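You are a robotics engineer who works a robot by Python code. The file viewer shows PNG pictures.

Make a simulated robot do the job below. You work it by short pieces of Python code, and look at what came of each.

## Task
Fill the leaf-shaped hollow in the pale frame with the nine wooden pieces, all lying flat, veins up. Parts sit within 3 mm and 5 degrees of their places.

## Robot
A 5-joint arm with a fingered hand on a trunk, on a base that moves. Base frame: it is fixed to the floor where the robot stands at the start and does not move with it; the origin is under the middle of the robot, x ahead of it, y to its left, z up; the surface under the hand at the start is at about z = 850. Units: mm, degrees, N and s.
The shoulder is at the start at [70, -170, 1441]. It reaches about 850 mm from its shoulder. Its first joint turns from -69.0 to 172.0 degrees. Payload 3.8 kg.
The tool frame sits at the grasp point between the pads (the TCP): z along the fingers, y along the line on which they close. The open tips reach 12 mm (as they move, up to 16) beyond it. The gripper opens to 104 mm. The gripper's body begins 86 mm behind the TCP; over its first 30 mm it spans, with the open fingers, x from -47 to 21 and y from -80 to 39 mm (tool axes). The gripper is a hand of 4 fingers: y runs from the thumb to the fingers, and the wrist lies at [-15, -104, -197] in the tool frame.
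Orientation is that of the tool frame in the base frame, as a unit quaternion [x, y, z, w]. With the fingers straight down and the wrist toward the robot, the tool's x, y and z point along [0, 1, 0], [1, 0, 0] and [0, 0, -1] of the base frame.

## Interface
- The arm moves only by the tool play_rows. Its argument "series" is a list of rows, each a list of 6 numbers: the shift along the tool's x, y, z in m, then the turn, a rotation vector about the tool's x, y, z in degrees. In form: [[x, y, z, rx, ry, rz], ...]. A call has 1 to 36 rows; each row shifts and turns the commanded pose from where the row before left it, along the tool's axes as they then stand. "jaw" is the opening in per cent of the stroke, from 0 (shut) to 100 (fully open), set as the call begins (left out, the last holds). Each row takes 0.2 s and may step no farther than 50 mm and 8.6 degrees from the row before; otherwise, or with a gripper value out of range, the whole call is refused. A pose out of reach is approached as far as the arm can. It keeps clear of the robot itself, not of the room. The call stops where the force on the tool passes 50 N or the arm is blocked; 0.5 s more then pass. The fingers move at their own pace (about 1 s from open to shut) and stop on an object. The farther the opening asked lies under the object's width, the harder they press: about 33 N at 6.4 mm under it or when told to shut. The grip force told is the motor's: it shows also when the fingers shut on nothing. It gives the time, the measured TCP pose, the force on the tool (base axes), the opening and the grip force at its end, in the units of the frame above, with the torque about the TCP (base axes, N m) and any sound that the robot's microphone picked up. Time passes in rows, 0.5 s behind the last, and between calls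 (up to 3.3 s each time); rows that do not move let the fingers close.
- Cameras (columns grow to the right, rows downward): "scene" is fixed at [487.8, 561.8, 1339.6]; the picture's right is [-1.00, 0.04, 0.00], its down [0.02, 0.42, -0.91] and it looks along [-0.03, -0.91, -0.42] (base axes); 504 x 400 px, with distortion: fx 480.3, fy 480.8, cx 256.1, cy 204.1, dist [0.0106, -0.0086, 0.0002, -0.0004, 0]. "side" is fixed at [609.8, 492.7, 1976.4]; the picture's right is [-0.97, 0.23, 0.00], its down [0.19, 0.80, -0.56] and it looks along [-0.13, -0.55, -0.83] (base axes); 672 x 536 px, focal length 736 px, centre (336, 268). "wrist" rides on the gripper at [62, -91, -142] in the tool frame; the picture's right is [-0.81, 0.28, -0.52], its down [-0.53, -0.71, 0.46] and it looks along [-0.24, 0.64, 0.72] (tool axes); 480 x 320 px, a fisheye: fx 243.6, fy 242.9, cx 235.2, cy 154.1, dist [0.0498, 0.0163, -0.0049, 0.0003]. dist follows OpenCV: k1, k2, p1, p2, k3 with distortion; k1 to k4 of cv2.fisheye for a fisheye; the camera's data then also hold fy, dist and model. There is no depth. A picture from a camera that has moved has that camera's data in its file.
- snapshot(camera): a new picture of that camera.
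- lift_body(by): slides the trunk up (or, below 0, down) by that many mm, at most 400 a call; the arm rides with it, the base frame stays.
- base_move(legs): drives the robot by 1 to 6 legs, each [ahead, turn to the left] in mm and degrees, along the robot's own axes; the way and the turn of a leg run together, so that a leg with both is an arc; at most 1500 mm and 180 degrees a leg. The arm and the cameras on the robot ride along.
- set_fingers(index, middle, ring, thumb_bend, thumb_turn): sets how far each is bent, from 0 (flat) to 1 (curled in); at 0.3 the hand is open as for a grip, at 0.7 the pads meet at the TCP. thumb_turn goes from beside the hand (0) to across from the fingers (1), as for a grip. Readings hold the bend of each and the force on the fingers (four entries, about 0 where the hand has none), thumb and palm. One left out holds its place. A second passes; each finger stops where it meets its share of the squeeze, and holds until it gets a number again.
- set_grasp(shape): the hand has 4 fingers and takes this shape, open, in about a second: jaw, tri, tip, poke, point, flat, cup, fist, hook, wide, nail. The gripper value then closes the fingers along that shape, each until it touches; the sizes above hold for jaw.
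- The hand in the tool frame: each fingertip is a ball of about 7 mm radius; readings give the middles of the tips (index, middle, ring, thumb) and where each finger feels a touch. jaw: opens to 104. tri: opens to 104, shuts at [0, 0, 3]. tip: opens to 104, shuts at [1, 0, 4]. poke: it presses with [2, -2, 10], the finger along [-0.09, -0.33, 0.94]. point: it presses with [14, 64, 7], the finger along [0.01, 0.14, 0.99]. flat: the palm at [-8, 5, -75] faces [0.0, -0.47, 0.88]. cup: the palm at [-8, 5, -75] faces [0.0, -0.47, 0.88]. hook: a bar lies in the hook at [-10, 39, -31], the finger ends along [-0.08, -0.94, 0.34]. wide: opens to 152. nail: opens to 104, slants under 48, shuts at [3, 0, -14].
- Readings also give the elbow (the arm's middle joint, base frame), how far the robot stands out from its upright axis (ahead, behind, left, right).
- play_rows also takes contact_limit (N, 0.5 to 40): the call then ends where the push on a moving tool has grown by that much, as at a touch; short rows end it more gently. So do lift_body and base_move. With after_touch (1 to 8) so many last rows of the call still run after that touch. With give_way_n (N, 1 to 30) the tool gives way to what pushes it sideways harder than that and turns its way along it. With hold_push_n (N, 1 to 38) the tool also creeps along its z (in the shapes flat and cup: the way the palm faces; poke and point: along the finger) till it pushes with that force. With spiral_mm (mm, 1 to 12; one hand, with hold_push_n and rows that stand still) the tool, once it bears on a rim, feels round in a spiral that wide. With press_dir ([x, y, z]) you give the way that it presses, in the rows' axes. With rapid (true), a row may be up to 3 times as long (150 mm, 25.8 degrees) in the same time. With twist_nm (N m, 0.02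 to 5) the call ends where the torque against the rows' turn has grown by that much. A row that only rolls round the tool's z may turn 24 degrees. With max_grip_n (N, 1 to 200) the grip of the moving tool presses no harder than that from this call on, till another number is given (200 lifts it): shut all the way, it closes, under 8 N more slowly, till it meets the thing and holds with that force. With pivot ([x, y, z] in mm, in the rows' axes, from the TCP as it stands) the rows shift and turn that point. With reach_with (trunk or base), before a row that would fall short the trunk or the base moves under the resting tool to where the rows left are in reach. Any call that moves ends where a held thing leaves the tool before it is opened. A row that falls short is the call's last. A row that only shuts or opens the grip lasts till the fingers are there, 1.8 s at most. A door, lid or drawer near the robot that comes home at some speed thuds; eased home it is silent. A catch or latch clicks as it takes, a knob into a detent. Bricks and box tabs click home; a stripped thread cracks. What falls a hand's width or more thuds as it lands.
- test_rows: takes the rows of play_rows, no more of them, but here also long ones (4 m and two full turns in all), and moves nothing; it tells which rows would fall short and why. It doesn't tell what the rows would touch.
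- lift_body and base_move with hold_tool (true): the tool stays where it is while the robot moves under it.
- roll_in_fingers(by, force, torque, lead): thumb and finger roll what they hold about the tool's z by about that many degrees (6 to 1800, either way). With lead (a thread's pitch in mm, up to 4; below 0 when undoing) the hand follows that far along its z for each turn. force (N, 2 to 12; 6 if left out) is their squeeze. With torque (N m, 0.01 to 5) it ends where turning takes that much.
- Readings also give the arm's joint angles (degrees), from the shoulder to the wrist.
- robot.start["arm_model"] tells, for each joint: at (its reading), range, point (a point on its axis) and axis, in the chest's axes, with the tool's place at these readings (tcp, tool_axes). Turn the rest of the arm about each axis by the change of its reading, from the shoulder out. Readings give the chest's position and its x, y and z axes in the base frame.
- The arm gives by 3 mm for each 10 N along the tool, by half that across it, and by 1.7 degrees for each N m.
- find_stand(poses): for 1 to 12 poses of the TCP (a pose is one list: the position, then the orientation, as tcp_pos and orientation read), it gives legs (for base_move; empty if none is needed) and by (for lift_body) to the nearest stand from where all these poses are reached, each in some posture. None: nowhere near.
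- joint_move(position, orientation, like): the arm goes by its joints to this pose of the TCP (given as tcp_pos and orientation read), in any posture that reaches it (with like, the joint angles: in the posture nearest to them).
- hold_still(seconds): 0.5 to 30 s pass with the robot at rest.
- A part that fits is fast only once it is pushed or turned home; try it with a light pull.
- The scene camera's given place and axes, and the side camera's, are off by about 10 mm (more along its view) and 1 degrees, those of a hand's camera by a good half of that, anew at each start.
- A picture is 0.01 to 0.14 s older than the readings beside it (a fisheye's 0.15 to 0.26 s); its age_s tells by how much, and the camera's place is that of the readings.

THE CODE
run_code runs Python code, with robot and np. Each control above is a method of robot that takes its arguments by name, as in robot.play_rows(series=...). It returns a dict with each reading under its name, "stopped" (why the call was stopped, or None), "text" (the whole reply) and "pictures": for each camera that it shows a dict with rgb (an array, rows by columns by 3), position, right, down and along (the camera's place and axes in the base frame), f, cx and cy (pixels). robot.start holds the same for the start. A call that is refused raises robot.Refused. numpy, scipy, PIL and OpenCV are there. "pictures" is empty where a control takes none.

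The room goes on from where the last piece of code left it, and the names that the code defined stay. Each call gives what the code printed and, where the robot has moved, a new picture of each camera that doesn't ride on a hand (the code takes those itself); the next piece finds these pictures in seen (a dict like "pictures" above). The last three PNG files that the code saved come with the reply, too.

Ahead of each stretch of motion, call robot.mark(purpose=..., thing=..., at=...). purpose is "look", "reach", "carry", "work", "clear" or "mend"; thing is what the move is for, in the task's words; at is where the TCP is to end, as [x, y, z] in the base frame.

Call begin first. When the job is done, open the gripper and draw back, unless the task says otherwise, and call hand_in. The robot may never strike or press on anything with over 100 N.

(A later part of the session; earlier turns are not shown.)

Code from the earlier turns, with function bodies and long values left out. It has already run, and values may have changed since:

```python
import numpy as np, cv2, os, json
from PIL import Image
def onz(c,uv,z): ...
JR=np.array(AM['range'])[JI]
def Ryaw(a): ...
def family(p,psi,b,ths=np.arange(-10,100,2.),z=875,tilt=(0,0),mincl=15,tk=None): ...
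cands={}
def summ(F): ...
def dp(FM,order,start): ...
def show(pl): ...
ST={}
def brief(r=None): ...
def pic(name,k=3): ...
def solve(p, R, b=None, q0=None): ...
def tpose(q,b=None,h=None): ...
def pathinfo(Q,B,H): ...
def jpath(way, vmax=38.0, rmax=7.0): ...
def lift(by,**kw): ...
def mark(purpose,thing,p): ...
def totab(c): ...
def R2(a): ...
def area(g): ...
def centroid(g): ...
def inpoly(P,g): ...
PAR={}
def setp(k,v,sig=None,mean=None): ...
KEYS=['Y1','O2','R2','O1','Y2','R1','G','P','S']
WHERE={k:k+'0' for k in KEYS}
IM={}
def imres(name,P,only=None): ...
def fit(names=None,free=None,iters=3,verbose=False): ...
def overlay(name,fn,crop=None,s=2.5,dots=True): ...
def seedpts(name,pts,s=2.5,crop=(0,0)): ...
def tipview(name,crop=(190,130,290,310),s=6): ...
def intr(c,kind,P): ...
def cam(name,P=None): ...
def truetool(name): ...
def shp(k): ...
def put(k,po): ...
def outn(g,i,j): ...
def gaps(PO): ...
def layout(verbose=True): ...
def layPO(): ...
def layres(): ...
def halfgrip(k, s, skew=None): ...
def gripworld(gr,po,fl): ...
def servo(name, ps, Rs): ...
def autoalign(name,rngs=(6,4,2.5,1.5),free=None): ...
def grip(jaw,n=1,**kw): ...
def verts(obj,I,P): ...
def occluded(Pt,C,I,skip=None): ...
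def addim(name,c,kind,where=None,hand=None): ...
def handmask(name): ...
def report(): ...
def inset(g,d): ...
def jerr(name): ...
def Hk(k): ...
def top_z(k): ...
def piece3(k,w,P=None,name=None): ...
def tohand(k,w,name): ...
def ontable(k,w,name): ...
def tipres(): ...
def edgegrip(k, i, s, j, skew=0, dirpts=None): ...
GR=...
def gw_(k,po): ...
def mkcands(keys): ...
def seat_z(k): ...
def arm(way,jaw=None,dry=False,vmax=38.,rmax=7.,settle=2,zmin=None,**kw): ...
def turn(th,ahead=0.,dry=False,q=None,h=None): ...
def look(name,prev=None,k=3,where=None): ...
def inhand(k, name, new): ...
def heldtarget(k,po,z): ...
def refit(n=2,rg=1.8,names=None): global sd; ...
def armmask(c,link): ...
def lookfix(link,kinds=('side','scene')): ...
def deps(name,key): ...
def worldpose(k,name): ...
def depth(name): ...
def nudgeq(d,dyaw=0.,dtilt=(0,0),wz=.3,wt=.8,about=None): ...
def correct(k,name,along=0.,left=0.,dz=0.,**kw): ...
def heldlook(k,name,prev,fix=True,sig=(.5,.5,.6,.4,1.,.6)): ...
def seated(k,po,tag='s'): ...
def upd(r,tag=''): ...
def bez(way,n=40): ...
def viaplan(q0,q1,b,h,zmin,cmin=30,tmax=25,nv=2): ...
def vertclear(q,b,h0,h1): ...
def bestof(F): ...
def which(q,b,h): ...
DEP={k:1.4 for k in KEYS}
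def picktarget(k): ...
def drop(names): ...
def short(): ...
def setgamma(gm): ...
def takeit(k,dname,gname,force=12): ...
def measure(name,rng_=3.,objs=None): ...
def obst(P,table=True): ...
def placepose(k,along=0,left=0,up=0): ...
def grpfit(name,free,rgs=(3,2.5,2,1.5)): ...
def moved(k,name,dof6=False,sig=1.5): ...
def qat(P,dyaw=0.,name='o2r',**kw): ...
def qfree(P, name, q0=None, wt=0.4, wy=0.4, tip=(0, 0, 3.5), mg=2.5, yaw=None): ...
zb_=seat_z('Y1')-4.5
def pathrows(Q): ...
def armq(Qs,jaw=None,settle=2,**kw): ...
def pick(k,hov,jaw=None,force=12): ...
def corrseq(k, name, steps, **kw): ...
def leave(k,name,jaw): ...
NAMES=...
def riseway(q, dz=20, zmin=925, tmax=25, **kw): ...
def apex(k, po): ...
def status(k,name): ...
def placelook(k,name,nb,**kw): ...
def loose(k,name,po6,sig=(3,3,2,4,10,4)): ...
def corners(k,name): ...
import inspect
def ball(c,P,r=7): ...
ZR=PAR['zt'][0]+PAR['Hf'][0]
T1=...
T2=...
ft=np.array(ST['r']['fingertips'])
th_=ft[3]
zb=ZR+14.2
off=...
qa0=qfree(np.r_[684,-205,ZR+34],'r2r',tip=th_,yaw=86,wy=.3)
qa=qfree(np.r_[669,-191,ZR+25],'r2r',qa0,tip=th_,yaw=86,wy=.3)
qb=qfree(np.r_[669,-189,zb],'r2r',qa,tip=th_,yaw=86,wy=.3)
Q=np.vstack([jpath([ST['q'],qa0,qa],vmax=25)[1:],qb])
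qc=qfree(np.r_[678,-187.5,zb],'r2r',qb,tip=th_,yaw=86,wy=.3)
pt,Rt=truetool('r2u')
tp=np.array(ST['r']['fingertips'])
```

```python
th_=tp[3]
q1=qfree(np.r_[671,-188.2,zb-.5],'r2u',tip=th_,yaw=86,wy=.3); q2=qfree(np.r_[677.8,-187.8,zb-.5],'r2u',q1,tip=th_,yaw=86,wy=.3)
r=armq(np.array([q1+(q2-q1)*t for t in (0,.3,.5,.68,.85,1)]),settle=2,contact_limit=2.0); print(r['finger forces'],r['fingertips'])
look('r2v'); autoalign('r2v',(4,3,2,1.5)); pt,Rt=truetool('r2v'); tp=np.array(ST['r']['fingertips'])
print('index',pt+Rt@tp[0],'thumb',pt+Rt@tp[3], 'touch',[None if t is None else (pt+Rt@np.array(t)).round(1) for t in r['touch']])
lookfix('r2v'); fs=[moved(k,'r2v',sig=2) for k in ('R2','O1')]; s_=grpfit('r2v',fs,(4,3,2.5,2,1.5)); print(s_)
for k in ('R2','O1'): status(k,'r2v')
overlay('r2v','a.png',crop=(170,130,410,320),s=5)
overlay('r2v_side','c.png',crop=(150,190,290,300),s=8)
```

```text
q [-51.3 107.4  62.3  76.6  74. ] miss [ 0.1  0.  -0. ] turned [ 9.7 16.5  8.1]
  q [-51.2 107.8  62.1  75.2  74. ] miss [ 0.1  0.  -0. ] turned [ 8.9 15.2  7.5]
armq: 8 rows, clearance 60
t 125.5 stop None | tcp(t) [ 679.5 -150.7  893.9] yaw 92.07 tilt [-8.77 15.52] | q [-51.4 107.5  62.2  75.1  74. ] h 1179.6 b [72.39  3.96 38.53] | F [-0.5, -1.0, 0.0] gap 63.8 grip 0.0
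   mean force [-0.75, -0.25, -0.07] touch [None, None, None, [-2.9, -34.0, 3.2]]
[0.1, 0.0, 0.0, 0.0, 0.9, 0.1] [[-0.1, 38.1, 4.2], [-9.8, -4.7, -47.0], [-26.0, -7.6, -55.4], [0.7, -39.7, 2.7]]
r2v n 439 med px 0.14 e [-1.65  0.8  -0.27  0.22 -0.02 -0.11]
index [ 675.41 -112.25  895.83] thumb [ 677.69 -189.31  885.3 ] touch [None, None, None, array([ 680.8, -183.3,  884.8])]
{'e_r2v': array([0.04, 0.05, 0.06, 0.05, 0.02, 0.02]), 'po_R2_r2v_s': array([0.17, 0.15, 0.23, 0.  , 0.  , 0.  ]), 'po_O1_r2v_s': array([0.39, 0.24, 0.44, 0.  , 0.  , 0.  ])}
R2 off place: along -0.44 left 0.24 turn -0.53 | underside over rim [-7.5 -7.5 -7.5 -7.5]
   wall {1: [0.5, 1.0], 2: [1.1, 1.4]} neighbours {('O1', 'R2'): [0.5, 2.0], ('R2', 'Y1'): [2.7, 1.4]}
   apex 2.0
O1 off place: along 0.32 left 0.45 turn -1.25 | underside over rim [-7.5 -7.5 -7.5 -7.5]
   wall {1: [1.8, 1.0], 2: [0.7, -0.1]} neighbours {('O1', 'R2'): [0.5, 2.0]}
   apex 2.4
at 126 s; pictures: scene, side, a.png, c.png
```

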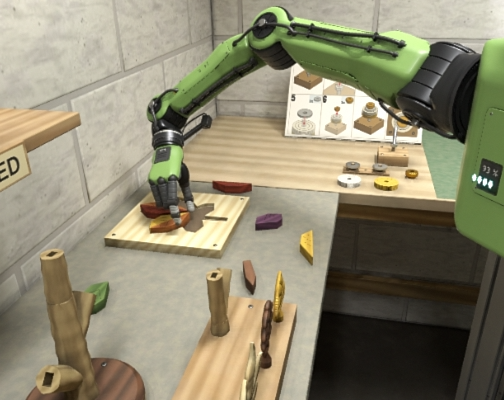

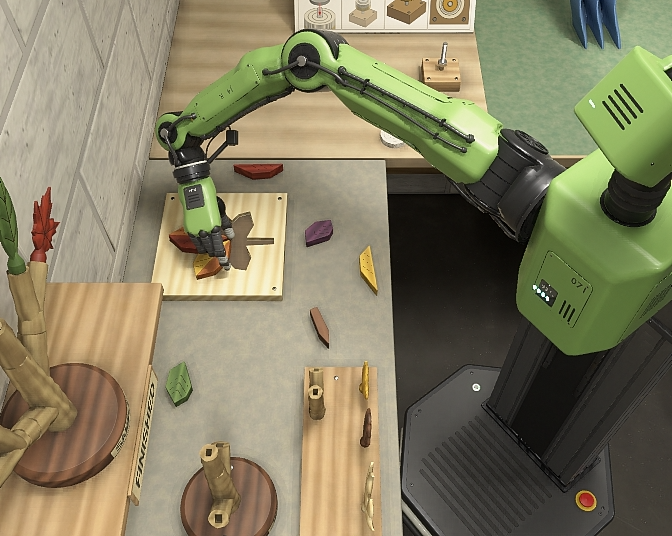

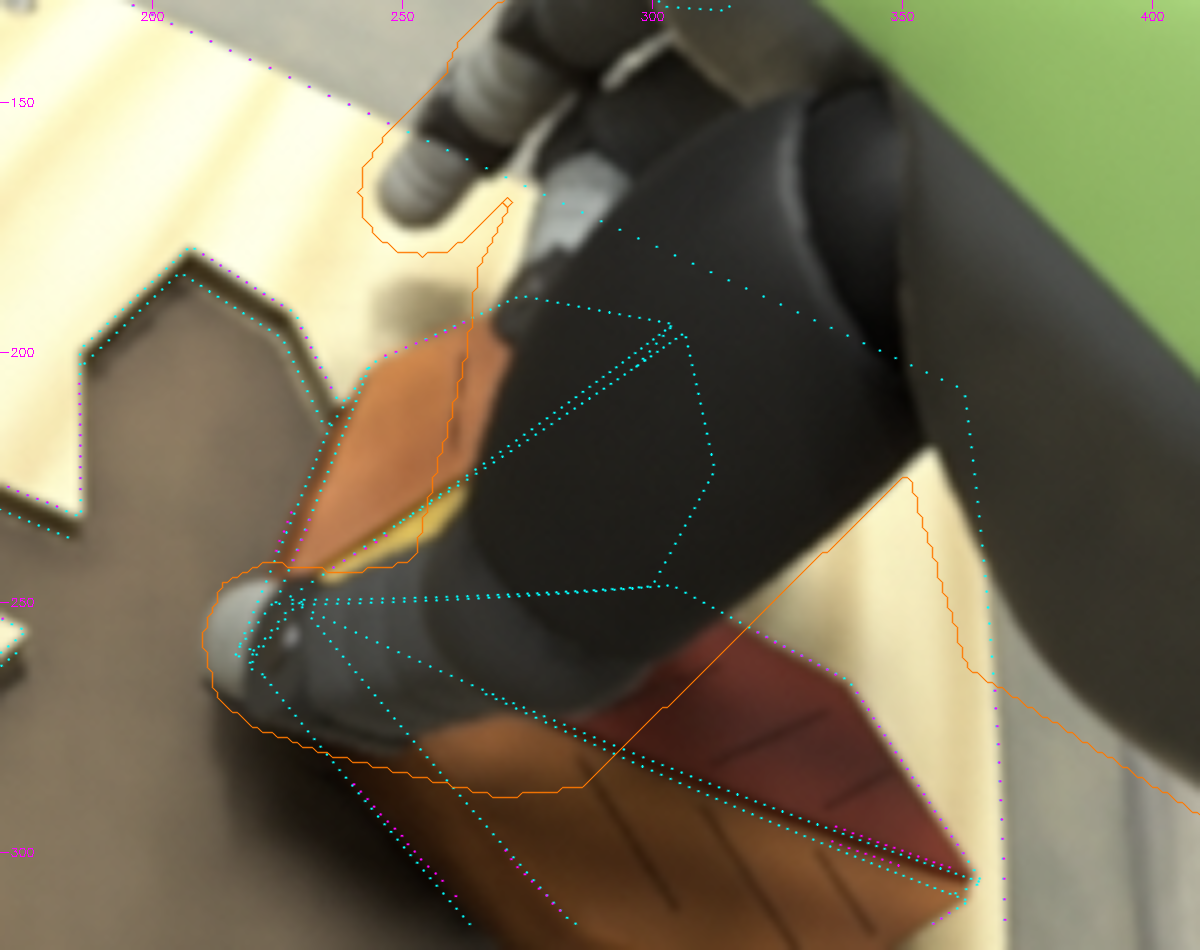

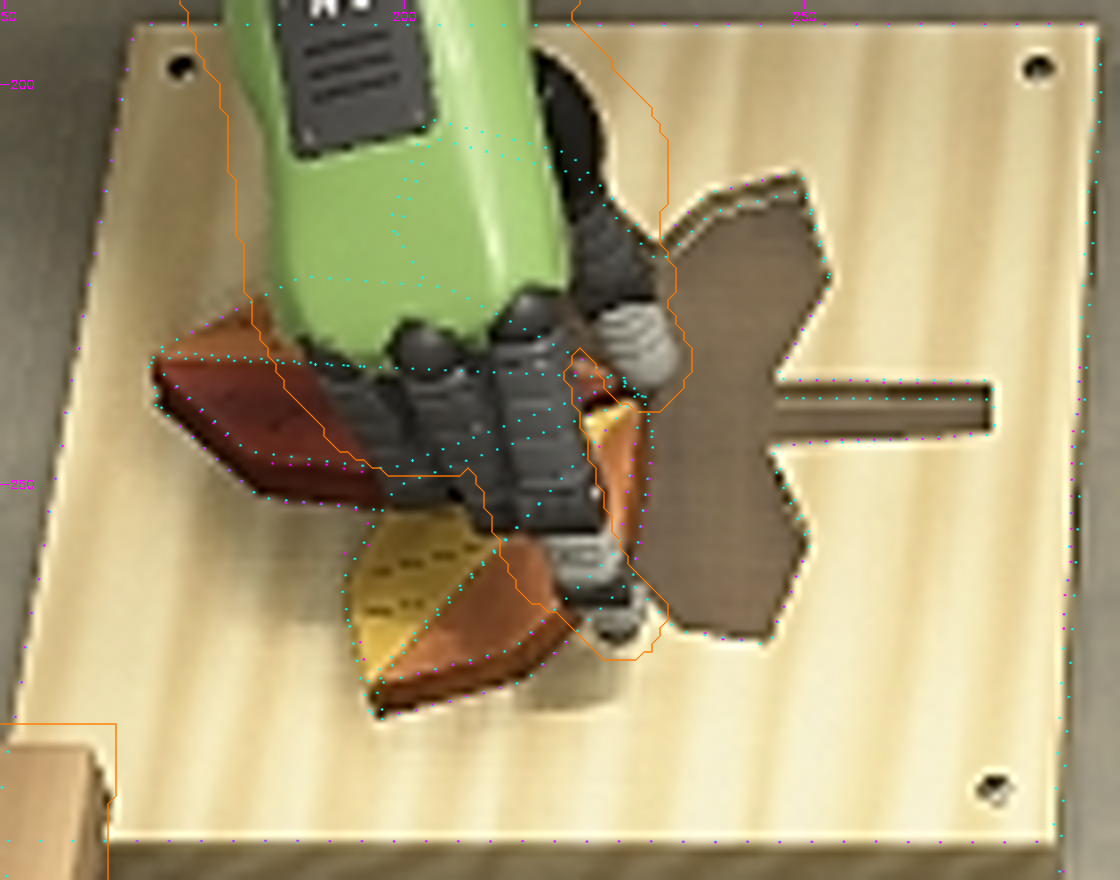

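```python
DEP['Y2']=0.6
mkcands(['Y2','R1','G','P','S'])
for k in ['Y2','R1']:
    _,p1,a1,p2,a2,_=cands[k]; g=GR[k][0]; y=R2(a2)@[1,0]
    print(k,'pick',p1.round(1),round(a1,1),'place',p2.round(1),round(a2,1),'index',(p2+y*(g['w']/2+7)).round(1),'thumb',(p2-y*(g['w']/2+7)).round(1))
    print('  pick',summ(family(p1,a1,ST['b'][:2],z=872.5))); print('  place',summ(family(p2,a2,ST['b'][:2],z=885)))
_,p1,a1,p2,a2,_=cands['Y2']
F=family(p1,a1,ST['b'][:2],ths=np.arange(5,40,1.),z=872.5); np.set_printoptions(linewidth=200); print(F[:,2:].round(2))
F=family(p2,a2,ST['b'][:2],ths=np.arange(10,40,2.),z=885); print(F[:,2:].round(2))
```

```text
Y2 pick [ 426.6 -139.9] 5.4 place [ 726.5 -233.6] 33.2 index [ 742.  -223.5] thumb [ 711.  -243.8]
  pick 
      lo th 14..20 best th 16 h 1380 q [-34.  18. 126. -56.  26.] cl 46 mg 18 sens 0.93 4.2
  place 
      lo th 62..76 best th 68 h 1447 q [-42.  53.  29.  35.  79.] cl 58 mg 24 sens 0.23 1.2
      hi th 12..92 best th 60 h 1426 q [-47.  61.  47.  24.  81.] cl 58 mg 19 sens 0.22 1.1
R1 pick [ 642.3 -367.8] -85.7 place [ 698.5 -236.4] 37.9 index [ 713.3 -225. ] thumb [ 683.8 -247.9]
  pick 
      lo th 16..26 best th 26 h 1453 q [  8.  36.  55. -75. 103.] cl 46 mg 40 sens 0.35 1.1
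  place 
      lo th 58..74 best th 68 h 1463 q [-41.  50.  28.  39.  72.] cl 58 mg 25 sens 0.23 1.2
      hi th 10..92 best th 16 h 1152 q [-45. 127.  92.  14. 110.] cl 58 mg 20 sens 0.26 1.4
[[  13.   1446.96  -29.43   11.2   110.88  -45.11   16.35   33.09   33.12    1.85    7.96]
 [  14.   1419.46  -31.21   13.51  117.14  -49.82   19.42   45.5    26.86    1.38    6.14]
 [  15.   1397.88  -32.6    15.88  121.89  -53.44   22.54   45.5    22.11    1.11    5.02]
 [  16.   1379.81  -33.82   18.34  125.78  -56.4    25.77   45.5    18.22    0.93    4.24]
 [  17.   1363.93  -34.98   20.94  129.13  -58.94   29.14   45.5    14.87    0.81    3.68]
 [  18.   1349.45  -36.12   23.72  132.14  -61.2    32.71   45.5    11.86    0.72    3.26]
 [  19.   1335.81  -37.29   26.74  134.92  -63.26   36.53   45.5     9.08    0.65    2.95]
 [  20.   1322.58  -38.53   30.07  137.57  -65.21   40.67   45.5     6.43    0.6     2.72]]
[[  12.   1050.89  -39.59  139.79   85.98   23.74  124.28   58.      7.21    0.4     2.49]
 [  14.   1093.29  -42.72  135.42   87.36   19.03  121.07   58.     11.58    0.32    1.85]
 [  16.   1125.43  -45.07  131.39   87.88   15.86  118.33   58.     15.61    0.28    1.54]
 [  18.   1151.87  -46.91  127.53   87.93   13.56  115.85   58.     19.09    0.26    1.34]
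 [  20.   1174.61  -48.4   123.77   87.69   11.84  113.53   58.     17.6     0.25    1.21]
 [  22.   1194.76  -49.61  120.09   87.24   10.54  111.33   58.     16.39    0.24    1.12]
 [  24.   1212.98  -50.59  116.46   86.6     9.58  109.22   58.     15.41    0.23    1.04]
 [  26.   1229.75  -51.38  112.88   85.81    8.9   107.18   58.     14.62    0.23    0.99]
 [  28.   1245.36  -52.01  109.34   84.87    8.46  105.21   58.     13.99    0.22    0.95]
 [  30.   1260.06  -52.49  105.84   83.79    8.23  103.29   58.     13.51    0.22    0.92]
 [  32.   1274.02  -52.84  102.38   82.57    8.19  101.43   58.     13.16    0.22    0.9 ]
 [  34.   1287.37  -53.08   98.97   81.2     8.32   99.61   58.     12.92    0.22    0.88]
 [  36.   1300.22  -53.2    95.61   79.69    8.63   97.84   58.     12.8     0.21    0.87]
 [  38.   1312.63  -53.21   92.29   78.03    9.1    96.13   58.     12.79    0.21    0.87]]
at 126 s; pictures: none, as the robot has not moved
```

```python
ps,Rs=picktarget('Y2'); bb=np.r_[ST['b'][:2],18.]; qY,pz=solve(ps,Rs,bb,[-36,24,132,-61,33]); off=truetool('r2v')[0]-tpose(ST['q'])[0]; print(ps,qY,ps[2]-pz,off)
hY=ps[2]-pz+38-off[2]
qk=qfree(np.r_[670,-190,zb+2],'r2v',tip=th_,yaw=86,wy=.3)
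print('A: arm first'); way=viaplan(qk,qY,ST['b'],hY,915,tmax=30); turn(18,dry=True,q=qY,h=hY)
print(pathinfo(bez([qk]+way),ST['b'],hY)[1][::4].round(0))
print('B: base first'); turn(18,dry=True,q=qk,h=hY); way=viaplan(qk,qY,bb,hY,915,tmax=30); print(pathinfo(bez([qk]+way),bb,hY)[1][::4].round(0))
print(vertclear(qk,ST['b'],ST['h'],hY),hY-ST['h'])
```

```text
[ 426.6  -139.95  872.35] [-36.12  23.72 132.14 -61.2   32.71] 1349.300915249092 [-1.46 -0.98 -4.95]
  q [-51.2 107.3  62.   77.6  74.2] miss [ 0.1  0.  -0. ] turned [10.  17.1  8.4]
A: arm first
  via: clear 53 z 915..1115 tilt 23 length 353 (direct 327) rows 18
turn -20.5: clearance 53, tcp [455.  -7. 915.] [ 427. -140.  915.]
[[ 670. -150. 1115.]
 [ 657. -129. 1079.]
 [ 640. -106. 1043.]
 [ 621.  -83. 1010.]
 [ 600.  -61.  982.]
 [ 579.  -43.  960.]
 [ 558.  -31.  943.]
 [ 535.  -23.  930.]
 [ 509.  -18.  922.]
 [ 480.  -13.  916.]]
B: base first
turn -20.5: clearance 61, tcp [ 670. -150. 1115.] [ 578. -350. 1115.]
  via: clear 53 z 915..1115 tilt 23 length 353 (direct 327) rows 18
[[ 578. -350. 1115.]
 [ 574. -325. 1079.]
 [ 566. -298. 1043.]
 [ 556. -269. 1010.]
 [ 544. -242.  982.]
 [ 530. -218.  960.]
 [ 515. -199.  943.]
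 [ 496. -183.  930.]
 [ 474. -170.  922.]
 [ 448. -155.  916.]]
60.946173229734086 212.65550282818162
at 126 s; pictures: none, as the robot has not moved
```

```python
p,R=truetool('r2v'); mark('clear',NAMES['R2'],p+[-8,0,40])
armq(np.array([(ST['q']+qk)/2,qk]),settle=0)
mark('reach',NAMES['Y2'],ps)
lift(hY-ST['h']); look('y2a'); lookfix('y2a')
way=viaplan(ST['q'],qY,ST['b'],ST['h'],913,tmax=30); arm(way,jaw=42,settle=0,zmin=905)
turn(18.); look('y2h')
autoalign('y2a',(5,3,2)); fs=[moved(k,'y2a',sig=1.) for k in ('R2','O1','Y1','O2')]; grpfit('y2a',fs)
for k in ('R2','O1','Y1','O2'): status(k,'y2a')
IM['y2h']['where']=dict(WHERE); autoalign('y2h',(6,4,2.5,1.5)); overlay('y2a','a.png'); overlay('y2h','b.png'); overlay('y2a_side','c.png',crop=(150,190,290,300),s=8)
q,by=servo('y2h',ps,Rs)
```

```text
armq: 2 rows, clearance 60
t 126.4 stop None | tcp(t) [ 670.3 -151.2  897.5] yaw 92.58 tilt [-9.71 17.2 ] | q [-51.6 106.9  62.4  76.7  73.8] h 1179.6 b [72.46  3.99 38.53] | F [0.2, -0.3, -0.6] gap 61.2 grip 0.0
   mean force None touch None
t 129.3 stop None | tcp(t) [ 669.3 -153.1 1109.8] yaw 92.58 tilt [-9.71 17.2 ] | q [-51.5 106.9  62.4  76.9  73.9] h 1391.6 b [72.5   3.97 38.53] | F [-0.5, 0.1, -0.2] gap 61.8 grip 0.0
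  via: clear 53 z 915..1115 tilt 23 length 353 (direct 327) rows 18
arm: 18 rows, clearance 53, tcp z 915..1115, tilt max 23, end [454.7  -6.6 914.7]
t 134.1 stop None | tcp(t) [454.8  -4.9 910.9] yaw 25.65 tilt [0.31 0.19] | q [-35.9  23.2 131.3 -60.7  32.6] h 1391.6 b [72.52  3.97 38.53] | F [-0.6, -0.3, 0.9] gap 40.8 grip 0.0
   q err [ 0.22 -0.52 -0.84  0.5  -0.11]
turn -20.5: clearance 53, tcp [455.  -7. 915.] [ 427. -140.  915.]
t 135.8 stop None | tcp(t) [ 427.4 -138.3  911.2] yaw 5.44 tilt [0.17 0.15] | q [-36.   23.3 131.2 -60.5  32.6] h 1391.6 b [72.69  4.   18.33] | F [-0.1, 0.4, -0.1] gap 40.8 grip 0.0
y2a n 196 med px 0.11 e [-0.35  0.31  0.09  0.2  -0.11 -0.1 ]
R2 off place: along -0.25 left 0.65 turn -0.74 | underside over rim [-7.5 -7.5 -7.5 -7.5]
   wall {1: [0.1, 0.7], 2: [0.7, 1.1]} neighbours {('O1', 'R2'): [0.4, 1.9], ('R2', 'Y1'): [2.5, 1.2]}
   apex 2.0
O1 off place: along 0.32 left 0.98 turn -1.42 | underside over rim [-7.5 -7.5 -7.5 -7.5]
   wall {1: [2.4, 1.5], 2: [1.1, 0.2]} neighbours {('O1', 'R2'): [0.4, 1.9]}
   apex 2.1
Y1 off place: along 1.50 left -0.10 turn -2.03 | underside over rim [-7.5 -7.5 -7.5 -7.5]
   wall {1: [0.6, -0.1], 2: [-0.5, -1.7]} neighbours {('Y1', 'O2'): [-0.3, 3.2], ('R2', 'Y1'): [2.5, 1.2]}
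   apex 1.4
O2 off place: along 0.50 left 0.20 turn -0.06 | underside over rim [-7.5 -7.5 -7.5 -7.5]
   wall {1: [0.6, 0.6], 2: [0.3, 0.6]} neighbours {('Y1', 'O2'): [-0.3, 3.2]}
   apex 2.6
y2h n 342 med px 0.14 e [-1.52  0.29  0.13 -0.19  0.03 -0.25]
servo: shift [ -0.46  -2.09 -38.41] turn [ 0.05 -0.22  0.26] dq [-0.47  0.47 -0.58  1.29  0.32] arm dz -2.8 trunk -35.6
at 136 s; pictures: scene, side, a.png, b.png, c.png
```

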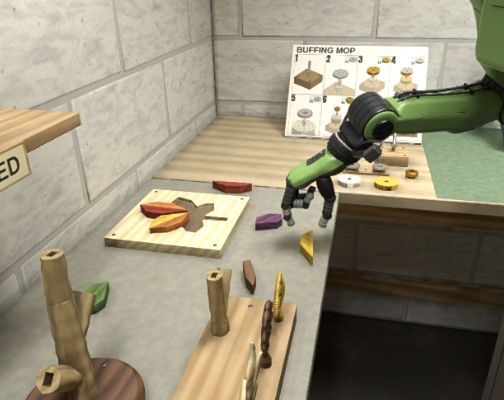

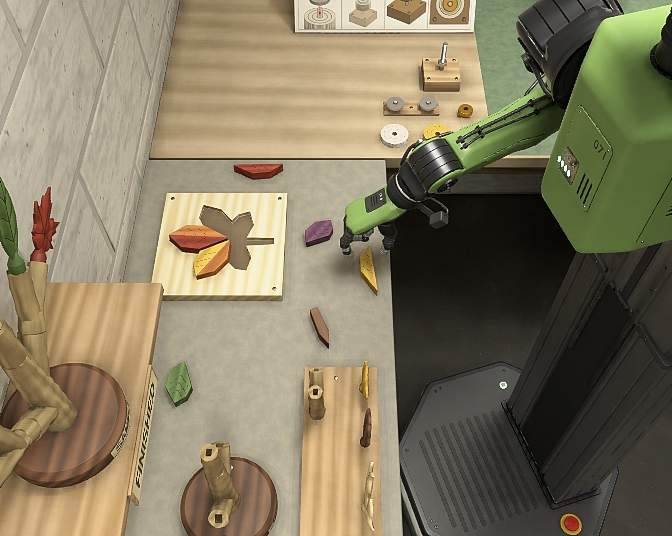

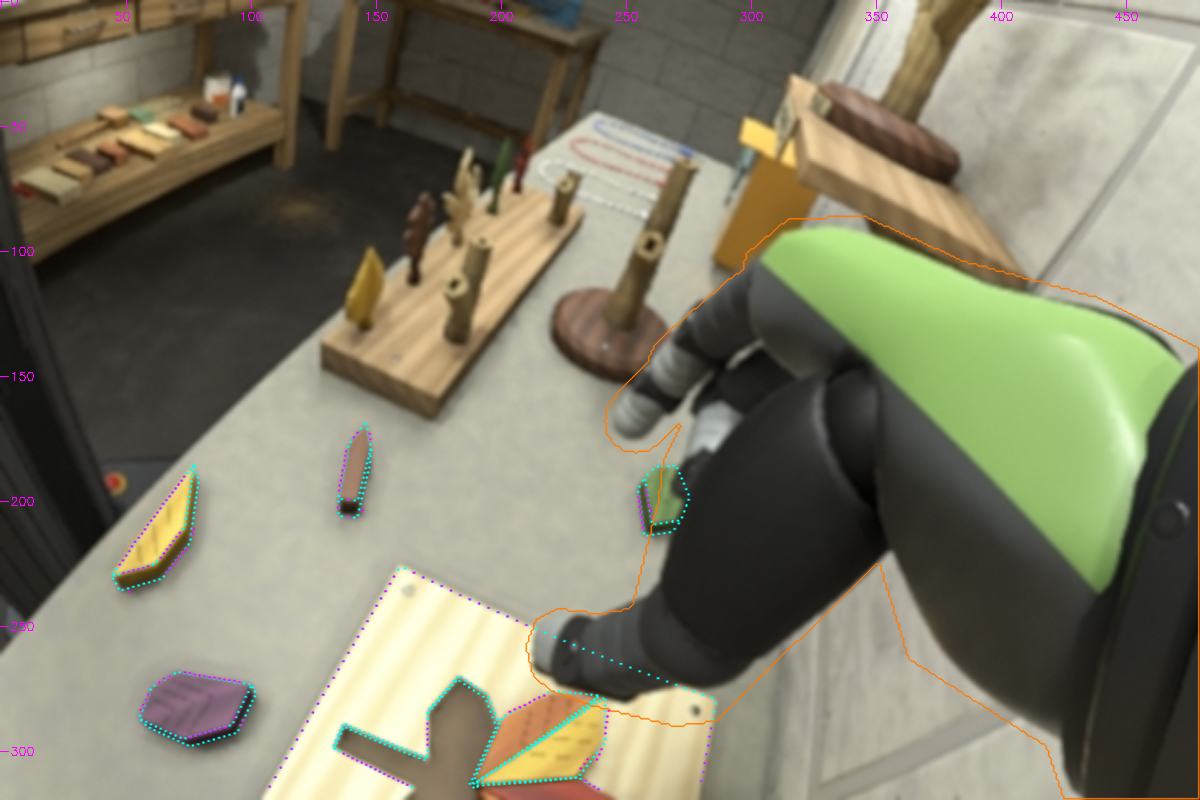

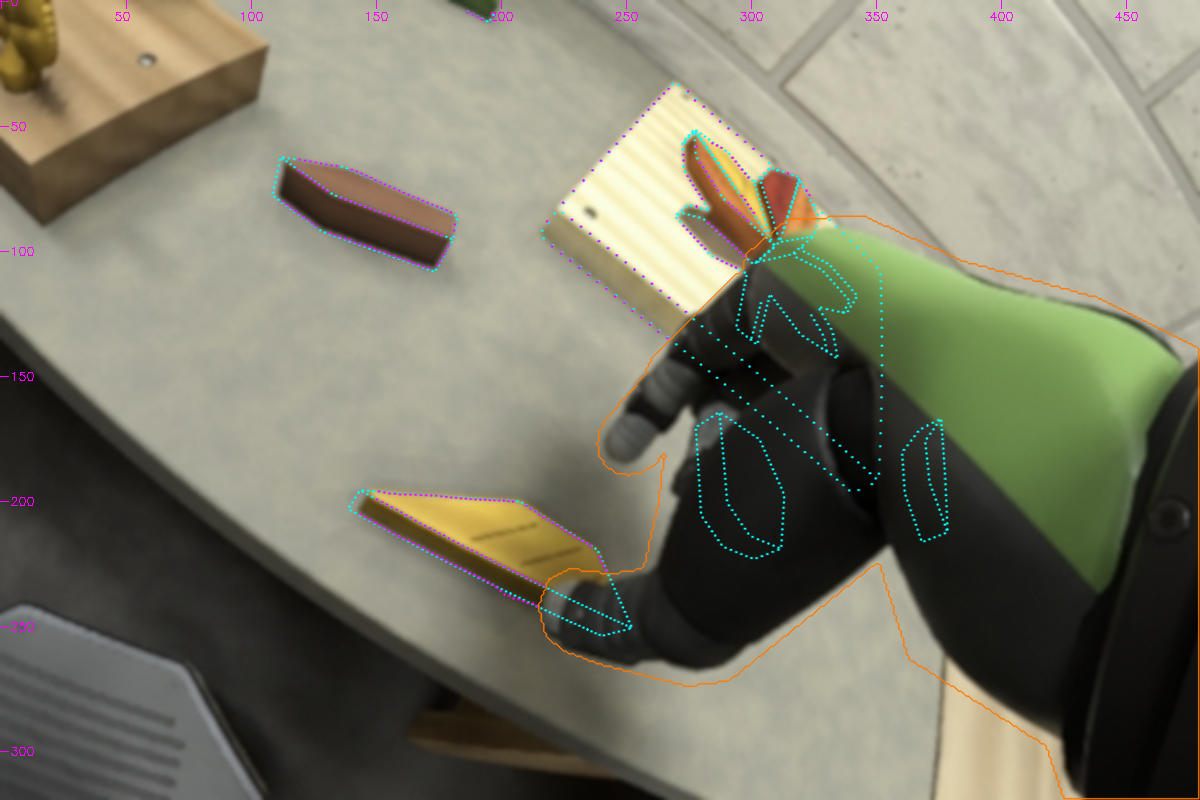

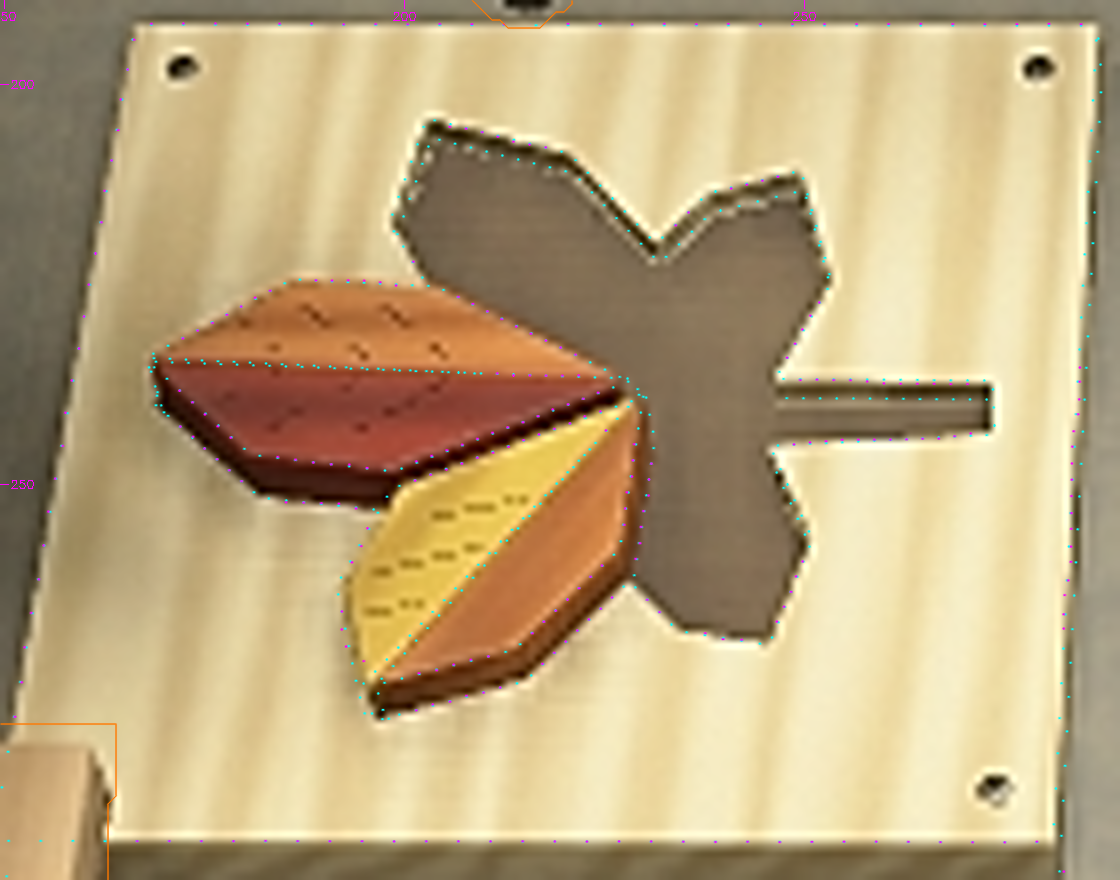

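```python
d=pick('Y2','y2h'); overlay(d,'a.png'); Image.fromarray(tipview(d,(160,130,320,300),6)).save('b.png')
pt,Rt=truetool(d); tp=np.array(ST['r']['fingertips']); g=put('Y2',PAR['po_Y20'][:3]); print(g.round(1),'index',pt+Rt@tp[0],'thumb',pt+Rt@tp[3],'top',top_z('Y2'))
```

```text
servo: shift [ -0.46  -2.09 -38.41] turn [ 0.05 -0.22  0.26] dq [-0.47  0.47 -0.58  1.29  0.32] arm dz -2.8 trunk -35.6
arm: 1 rows, clearance 53, tcp z 912..915, tilt max 0, end [ 427.3 -140.   911.9]
t 136.3 stop None | tcp(t) [ 427.  -138.9  907.8] yaw 5.44 tilt [0.17 0.15] | q [-36.1  23.4 130.8 -60.1  32.8] h 1391.6 b [72.82  3.95 18.32] | F [-0.2, -0.8, -1.1] gap 40.8 grip 0.0
   q err [ 0.5  -0.79 -0.76 -0.19 -0.23]
t 137.3 stop None | tcp(t) [ 427.9 -139.5  873. ] yaw 5.44 tilt [0.17 0.15] | q [-36.1  23.2 130.4 -59.7  32.6] h 1356.6 b [72.54  3.99 18.31] | F [0.6, -0.5, -0.8] gap 40.8 grip 0.0
y2hd n 382 med px 0.15 e [-0.75  0.3   0.91 -0.24  0.19 -0.26]
miss [ 1.51  0.83 -1.21]
[[ 406.9  -77.5]
 [ 437.  -122.6]
 [ 438.9 -155.7]
 [ 420.4 -179.6]] index [ 455.78 -136.09  869.35] thumb [ 398.24 -141.41  871.27] top 871.7529184270733
at 137 s; pictures: scene, side, a.png, b.png
```

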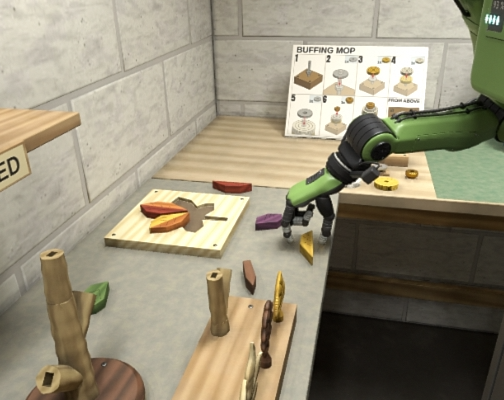

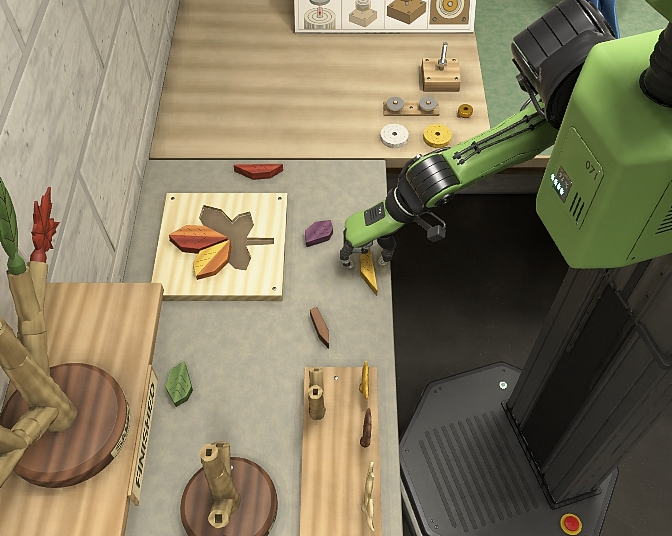

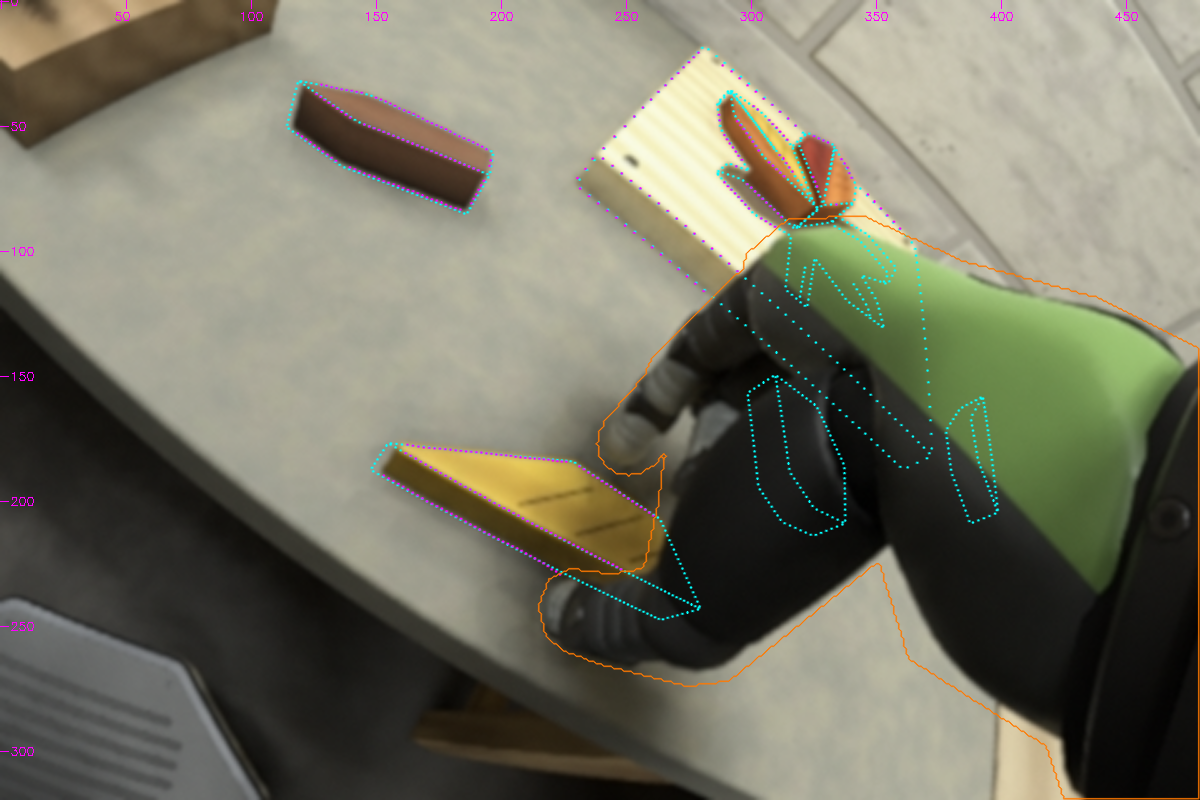

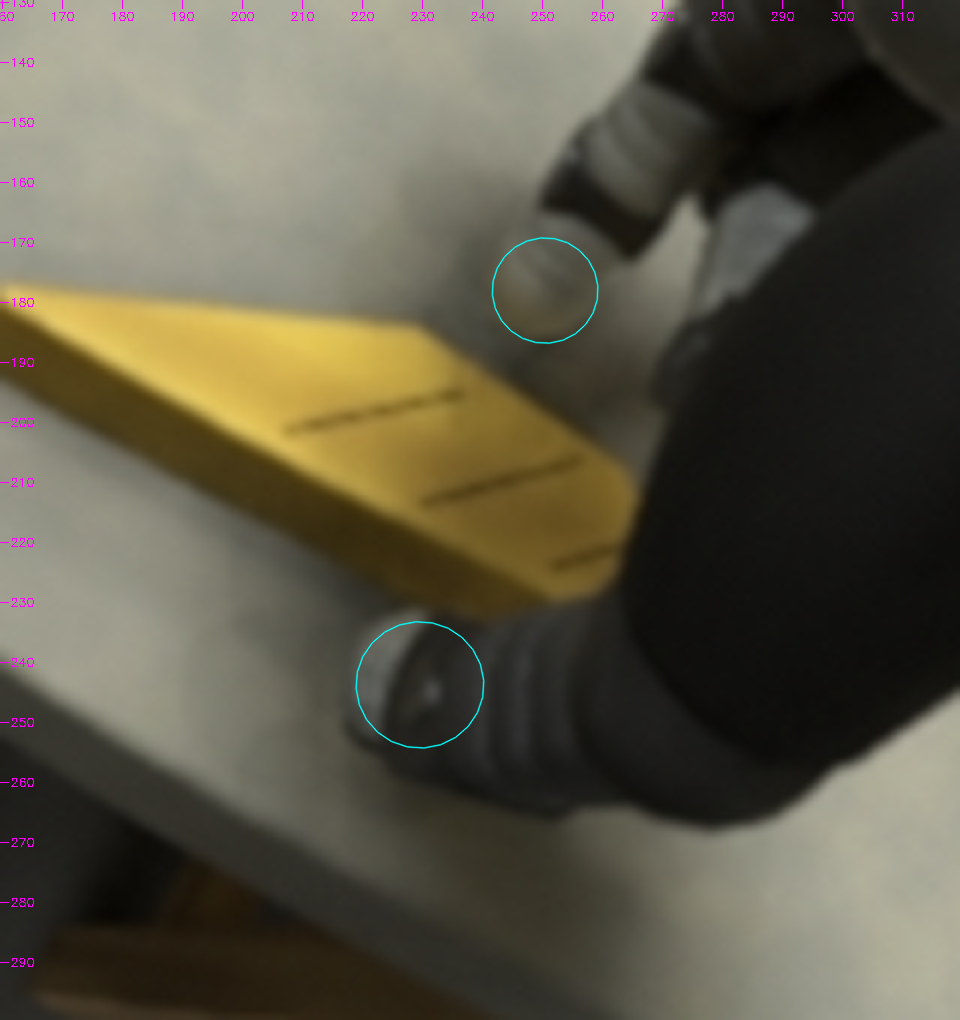

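```python
ps,Rs=picktarget('Y2'); pt,Rt=truetool(d)
q=nudgeq(ps-pt+[0,0,-.3],wz=1,wt=.5); armq([q],settle=1)
look('y2e'); autoalign('y2e',(3,2,1.5)); p,R=truetool('y2e'); print('miss',((p-ps)@R).round(2))
takeit('Y2','y2e','y2g'); overlay('y2g','a.png',(130,130,330,300),6)
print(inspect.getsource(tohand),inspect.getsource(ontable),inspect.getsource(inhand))
```

```text
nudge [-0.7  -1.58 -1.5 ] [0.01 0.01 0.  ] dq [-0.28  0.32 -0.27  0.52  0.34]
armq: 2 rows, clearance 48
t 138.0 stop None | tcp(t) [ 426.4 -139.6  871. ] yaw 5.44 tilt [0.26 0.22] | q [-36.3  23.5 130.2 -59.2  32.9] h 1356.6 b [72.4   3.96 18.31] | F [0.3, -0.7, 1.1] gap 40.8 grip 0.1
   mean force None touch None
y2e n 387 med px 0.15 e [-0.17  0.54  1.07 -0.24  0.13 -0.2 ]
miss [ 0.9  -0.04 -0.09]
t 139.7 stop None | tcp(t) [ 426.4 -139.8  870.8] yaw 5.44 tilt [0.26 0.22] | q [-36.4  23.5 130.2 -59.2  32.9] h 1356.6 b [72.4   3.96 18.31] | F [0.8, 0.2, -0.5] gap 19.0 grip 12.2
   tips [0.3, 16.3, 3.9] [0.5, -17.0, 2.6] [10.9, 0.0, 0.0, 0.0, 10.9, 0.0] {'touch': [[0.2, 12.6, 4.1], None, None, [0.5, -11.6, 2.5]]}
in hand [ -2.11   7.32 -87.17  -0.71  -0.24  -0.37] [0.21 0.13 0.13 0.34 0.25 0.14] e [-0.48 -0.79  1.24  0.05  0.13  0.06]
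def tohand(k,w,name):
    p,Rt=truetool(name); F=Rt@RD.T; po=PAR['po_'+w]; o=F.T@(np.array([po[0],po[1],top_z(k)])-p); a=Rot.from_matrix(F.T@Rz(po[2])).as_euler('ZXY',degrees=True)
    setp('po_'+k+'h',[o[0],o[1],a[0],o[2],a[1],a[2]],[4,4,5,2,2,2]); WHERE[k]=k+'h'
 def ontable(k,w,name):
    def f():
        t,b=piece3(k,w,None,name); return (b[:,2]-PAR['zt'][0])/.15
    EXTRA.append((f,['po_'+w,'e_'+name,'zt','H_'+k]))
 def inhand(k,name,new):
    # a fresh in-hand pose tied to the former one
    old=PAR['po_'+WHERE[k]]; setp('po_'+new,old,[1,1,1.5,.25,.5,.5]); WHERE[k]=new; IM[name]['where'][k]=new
at 140 s; pictures: scene, side, a.png
```

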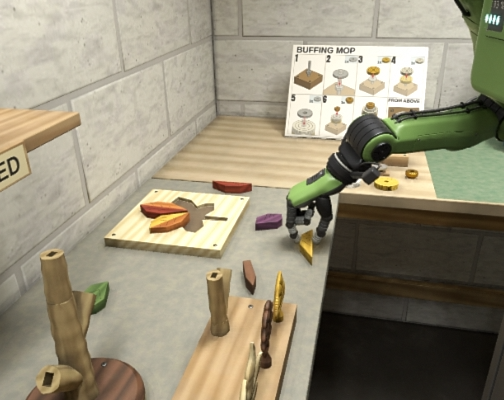

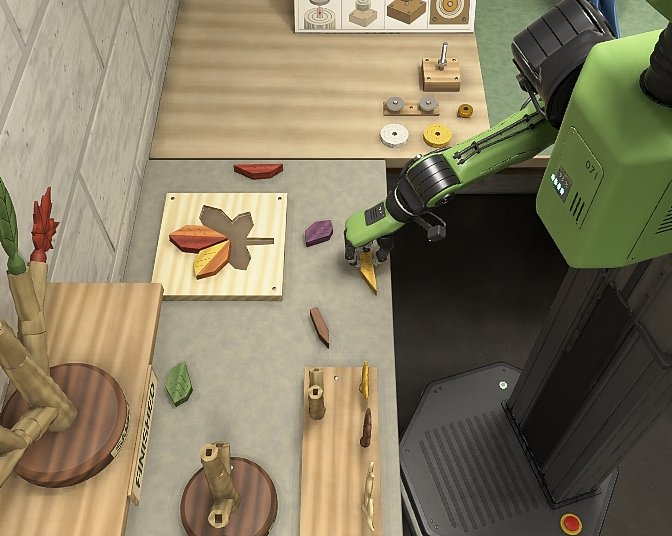

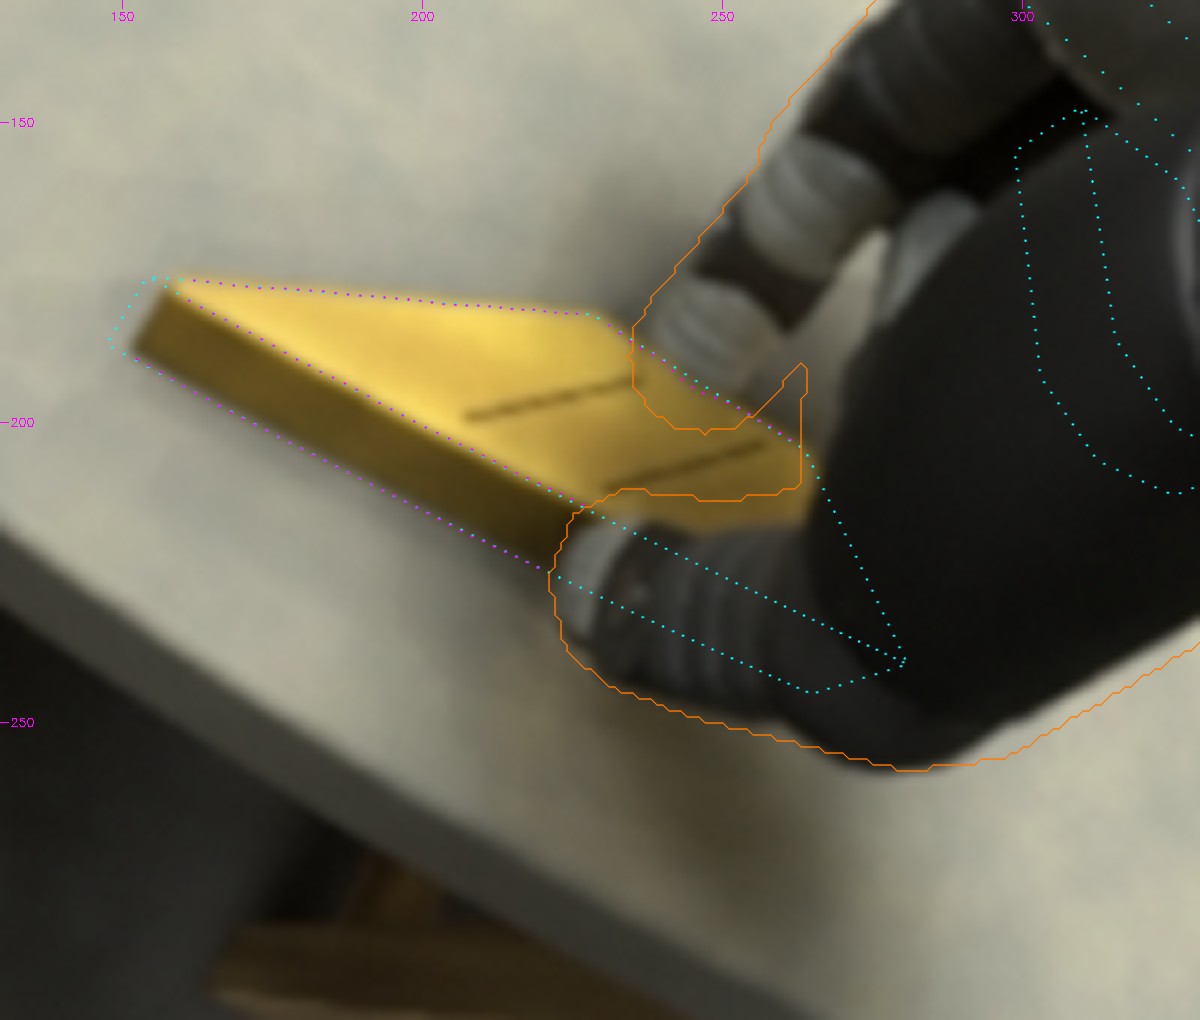

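```python
pp,Rp=placepose('Y2',along=-1.5,left=-2.0,up=0); qP,pz=solve(pp,Rp,None,[-47,127,88,14,116]); print(pp,qP,'trunk at seat',pp[2]-pz)
Qs=riseway(qP,dz=22,zmin=935,tmax=25); cl,W,tl=pathinfo(Qs,ST['b'],ST['h']); print(np.c_[W,tl,cl].round(0))
print(vertclear(qP,ST['b'],ST['h'],pp[2]-pz))
```

```text
[ 723.53 -233.22  884.76] [-47.25 126.4   88.91  11.77 116.08] trunk at seat 1159.825224700835
nudge [-0.  0. 22.] [-0.35 -0.48 -0.  ] dq [-0.35  2.14  4.25 -3.75  1.84]
  via: clear 47 z 897..1082 tilt 17 length 365 (direct 362) rows 14
  rise way 15 rows, clear 47 [[426.0, -142.0, 882.0], [426.0, -142.0, 897.0], [454.0, -148.0, 918.0], [481.0, -153.0, 939.0], [505.0, -157.0, 955.0]] [ 724. -233. 1082.]
[[ 426. -142.  882.    0.   53.]
 [ 426. -142.  897.    1.   47.]
 [ 454. -148.  918.    6.   63.]
 [ 481. -153.  939.   11.   83.]
 [ 505. -157.  955.   14.  103.]
 [ 527. -162.  969.   16.  126.]
 [ 548. -168.  980.   17.  150.]
 [ 569. -176.  990.   17.  164.]
 [ 590. -187. 1001.   16.  175.]
 [ 614. -199. 1012.   14.  186.]
 [ 639. -212. 1027.   11.  168.]
 [ 667. -223. 1043.    8.  138.]
 [ 695. -231. 1063.    4.  107.]
 [ 714. -233. 1076.    2.   85.]
 [ 724. -233. 1082.    0.   75.]]
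57.73081595848123
at 140 s; pictures: none, as the robot has not moved
```

```python
mark('carry',NAMES['Y2'],pp)
armq(Qs,settle=0); look('y2c'); heldlook('Y2','y2c',None,fix=False)
po,zb_=worldpose('Y2','y2c'); p,R=truetool('y2c'); print(p,zb_)
overlay('y2c','a.png')
```

```text
armq: 15 rows, clearance 47
would fall short: row 9, 11, 12, 13, 14 (row 9: the arm can't take that pose from this posture; short by 26.0 mm and 3.0 degrees; no clear posture reaches the last pose from here; with reach_with the robot looks for a place from which the rows are in reach)
fingertips at the last pose, as now bent (base frame): [[660.0, -401.0, 1071.0], [644.0, -416.0, 1127.0], [645.0, -433.0, 1136.0], [628.0, -411.0, 1073.0]]
Traceback (most recent call last):
  File "code110", line 2, in <module>
    armq(Qs,settle=0); look('y2c'); heldlook('Y2','y2c',None,fix=False)
    ~~~~^^^^^^^^^^^^^
  File "code61", line 6, in armq
    if not t.startswith('every row'): print(t); raise RuntimeError('rows fall short')
                                                ^^^^^^^^^^^^^^^^^^^^^^^^^^^^^^^^^^^^^
RuntimeError: rows fall short
at 140 s; pictures: scene, side
```

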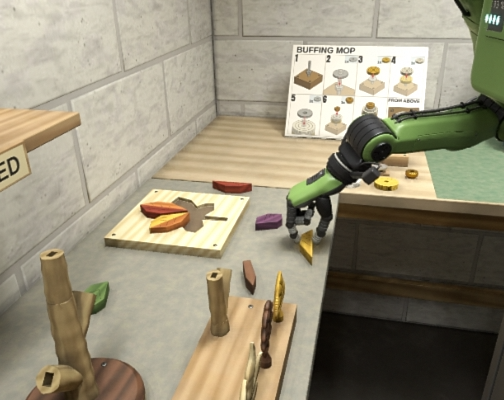

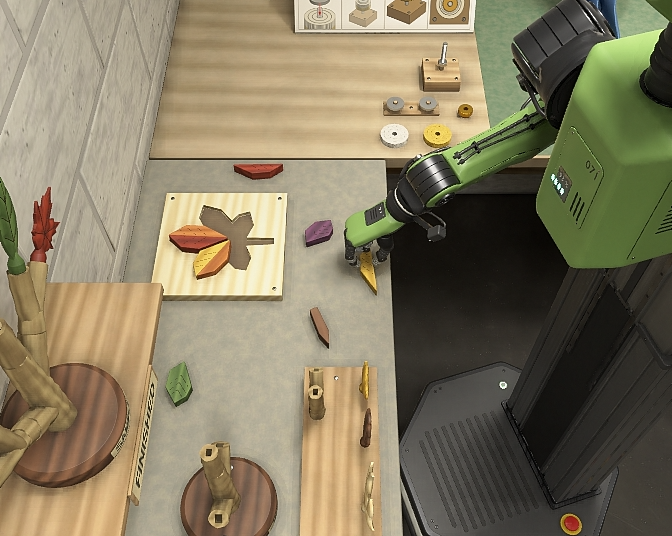

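```python
print(Qs.round(1)); print(JR)
def tryq(Qs):
    Q=np.vstack([ST['q'],Qs]); return robot.test_rows(series=pathrows(Q))['text'].split('\n')[0]
qu=Qs[1]; Q=jpath([qu,qP]); Q2=np.vstack([Qs[:2],Q[2:]]); print(tryq(Q2)); cl,W,tl=pathinfo(Q2,ST['b'],ST['h']); print(np.c_[Q2,W,tl,cl].round(0))
```

```text
[[-37.   25.2 132.6 -60.5  33.9]
 [-37.2  26.6 135.5 -63.1  35.2]
 [-37.2  34.2 135.9 -58.3  40.7]
 [-37.1  42.5 135.4 -52.7  46.8]
 [-37.1  51.  134.  -47.   52.9]
 [-37.2  59.4 131.9 -41.1  59.1]
 [-37.5  67.8 128.9 -35.   65.5]
 [-37.8  76.2 125.3 -28.8  71.9]
 [-38.4  84.6 121.  -22.5  78.5]
 [-39.2  93.1 116.  -16.   85.3]
 [-40.4 101.5 110.3  -9.3  92.4]
 [-42.  109.9 103.9  -2.4  99.8]
 [-44.2 118.3  96.7   4.6 107.7]
 [-46.2 123.8  91.5   9.4 113.3]
 [-47.3 126.4  88.9  11.8 116.1]]
[[ -66.  170.]
 [ -23.  147.]
 [   2.  144.]
 [-115.  115.]
 [-172.  172.]]
would fall short: row 8, 12, 13, 15 (row 8: the arm can't take that pose from this posture; short by 24.0 mm and 2.0 degrees; no clear posture reaches the last pose from here; with reach_with the robot looks for a place from which the rows are in reach)
[[ -37.   25.  133.  -61.   34.  426. -142.  882.    0.   53.]
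 [ -37.   27.  136.  -63.   35.  426. -142.  897.    1.   47.]
 [ -38.   35.  132.  -57.   42.  449. -170.  892.    4.   66.]
 [ -39.   44.  128.  -50.   49.  473. -197.  892.    6.   66.]
 [ -40.   52.  123.  -44.   56.  499. -221.  896.    8.   71.]
 [ -41.   61.  119.  -37.   63.  525. -243.  905.    9.   80.]
 [ -42.   70.  115.  -31.   70.  553. -261.  918.   10.   93.]
 [ -42.   78.  111.  -24.   77.  581. -275.  935.   10.  110.]
 [ -43.   87.  107.  -18.   84.  610. -282.  956.   10.  131.]
 [ -44.   95.  103.  -12.   91.  637. -284.  980.    9.  155.]
 [ -45.  104.  100.   -5.   98.  663. -280. 1005.    7.  141.]
 [ -46.  111.   96.    1.  104.  686. -269. 1031.    5.  116.]
 [ -47.  119.   92.    6.  110.  706. -254. 1057.    3.   94.]
 [ -47.  124.   90.   10.  114.  718. -241. 1073.    1.   81.]
 [ -47.  126.   89.   12.  116.  724. -233. 1082.    0.   75.]]
at 140 s; pictures: scene, side
```

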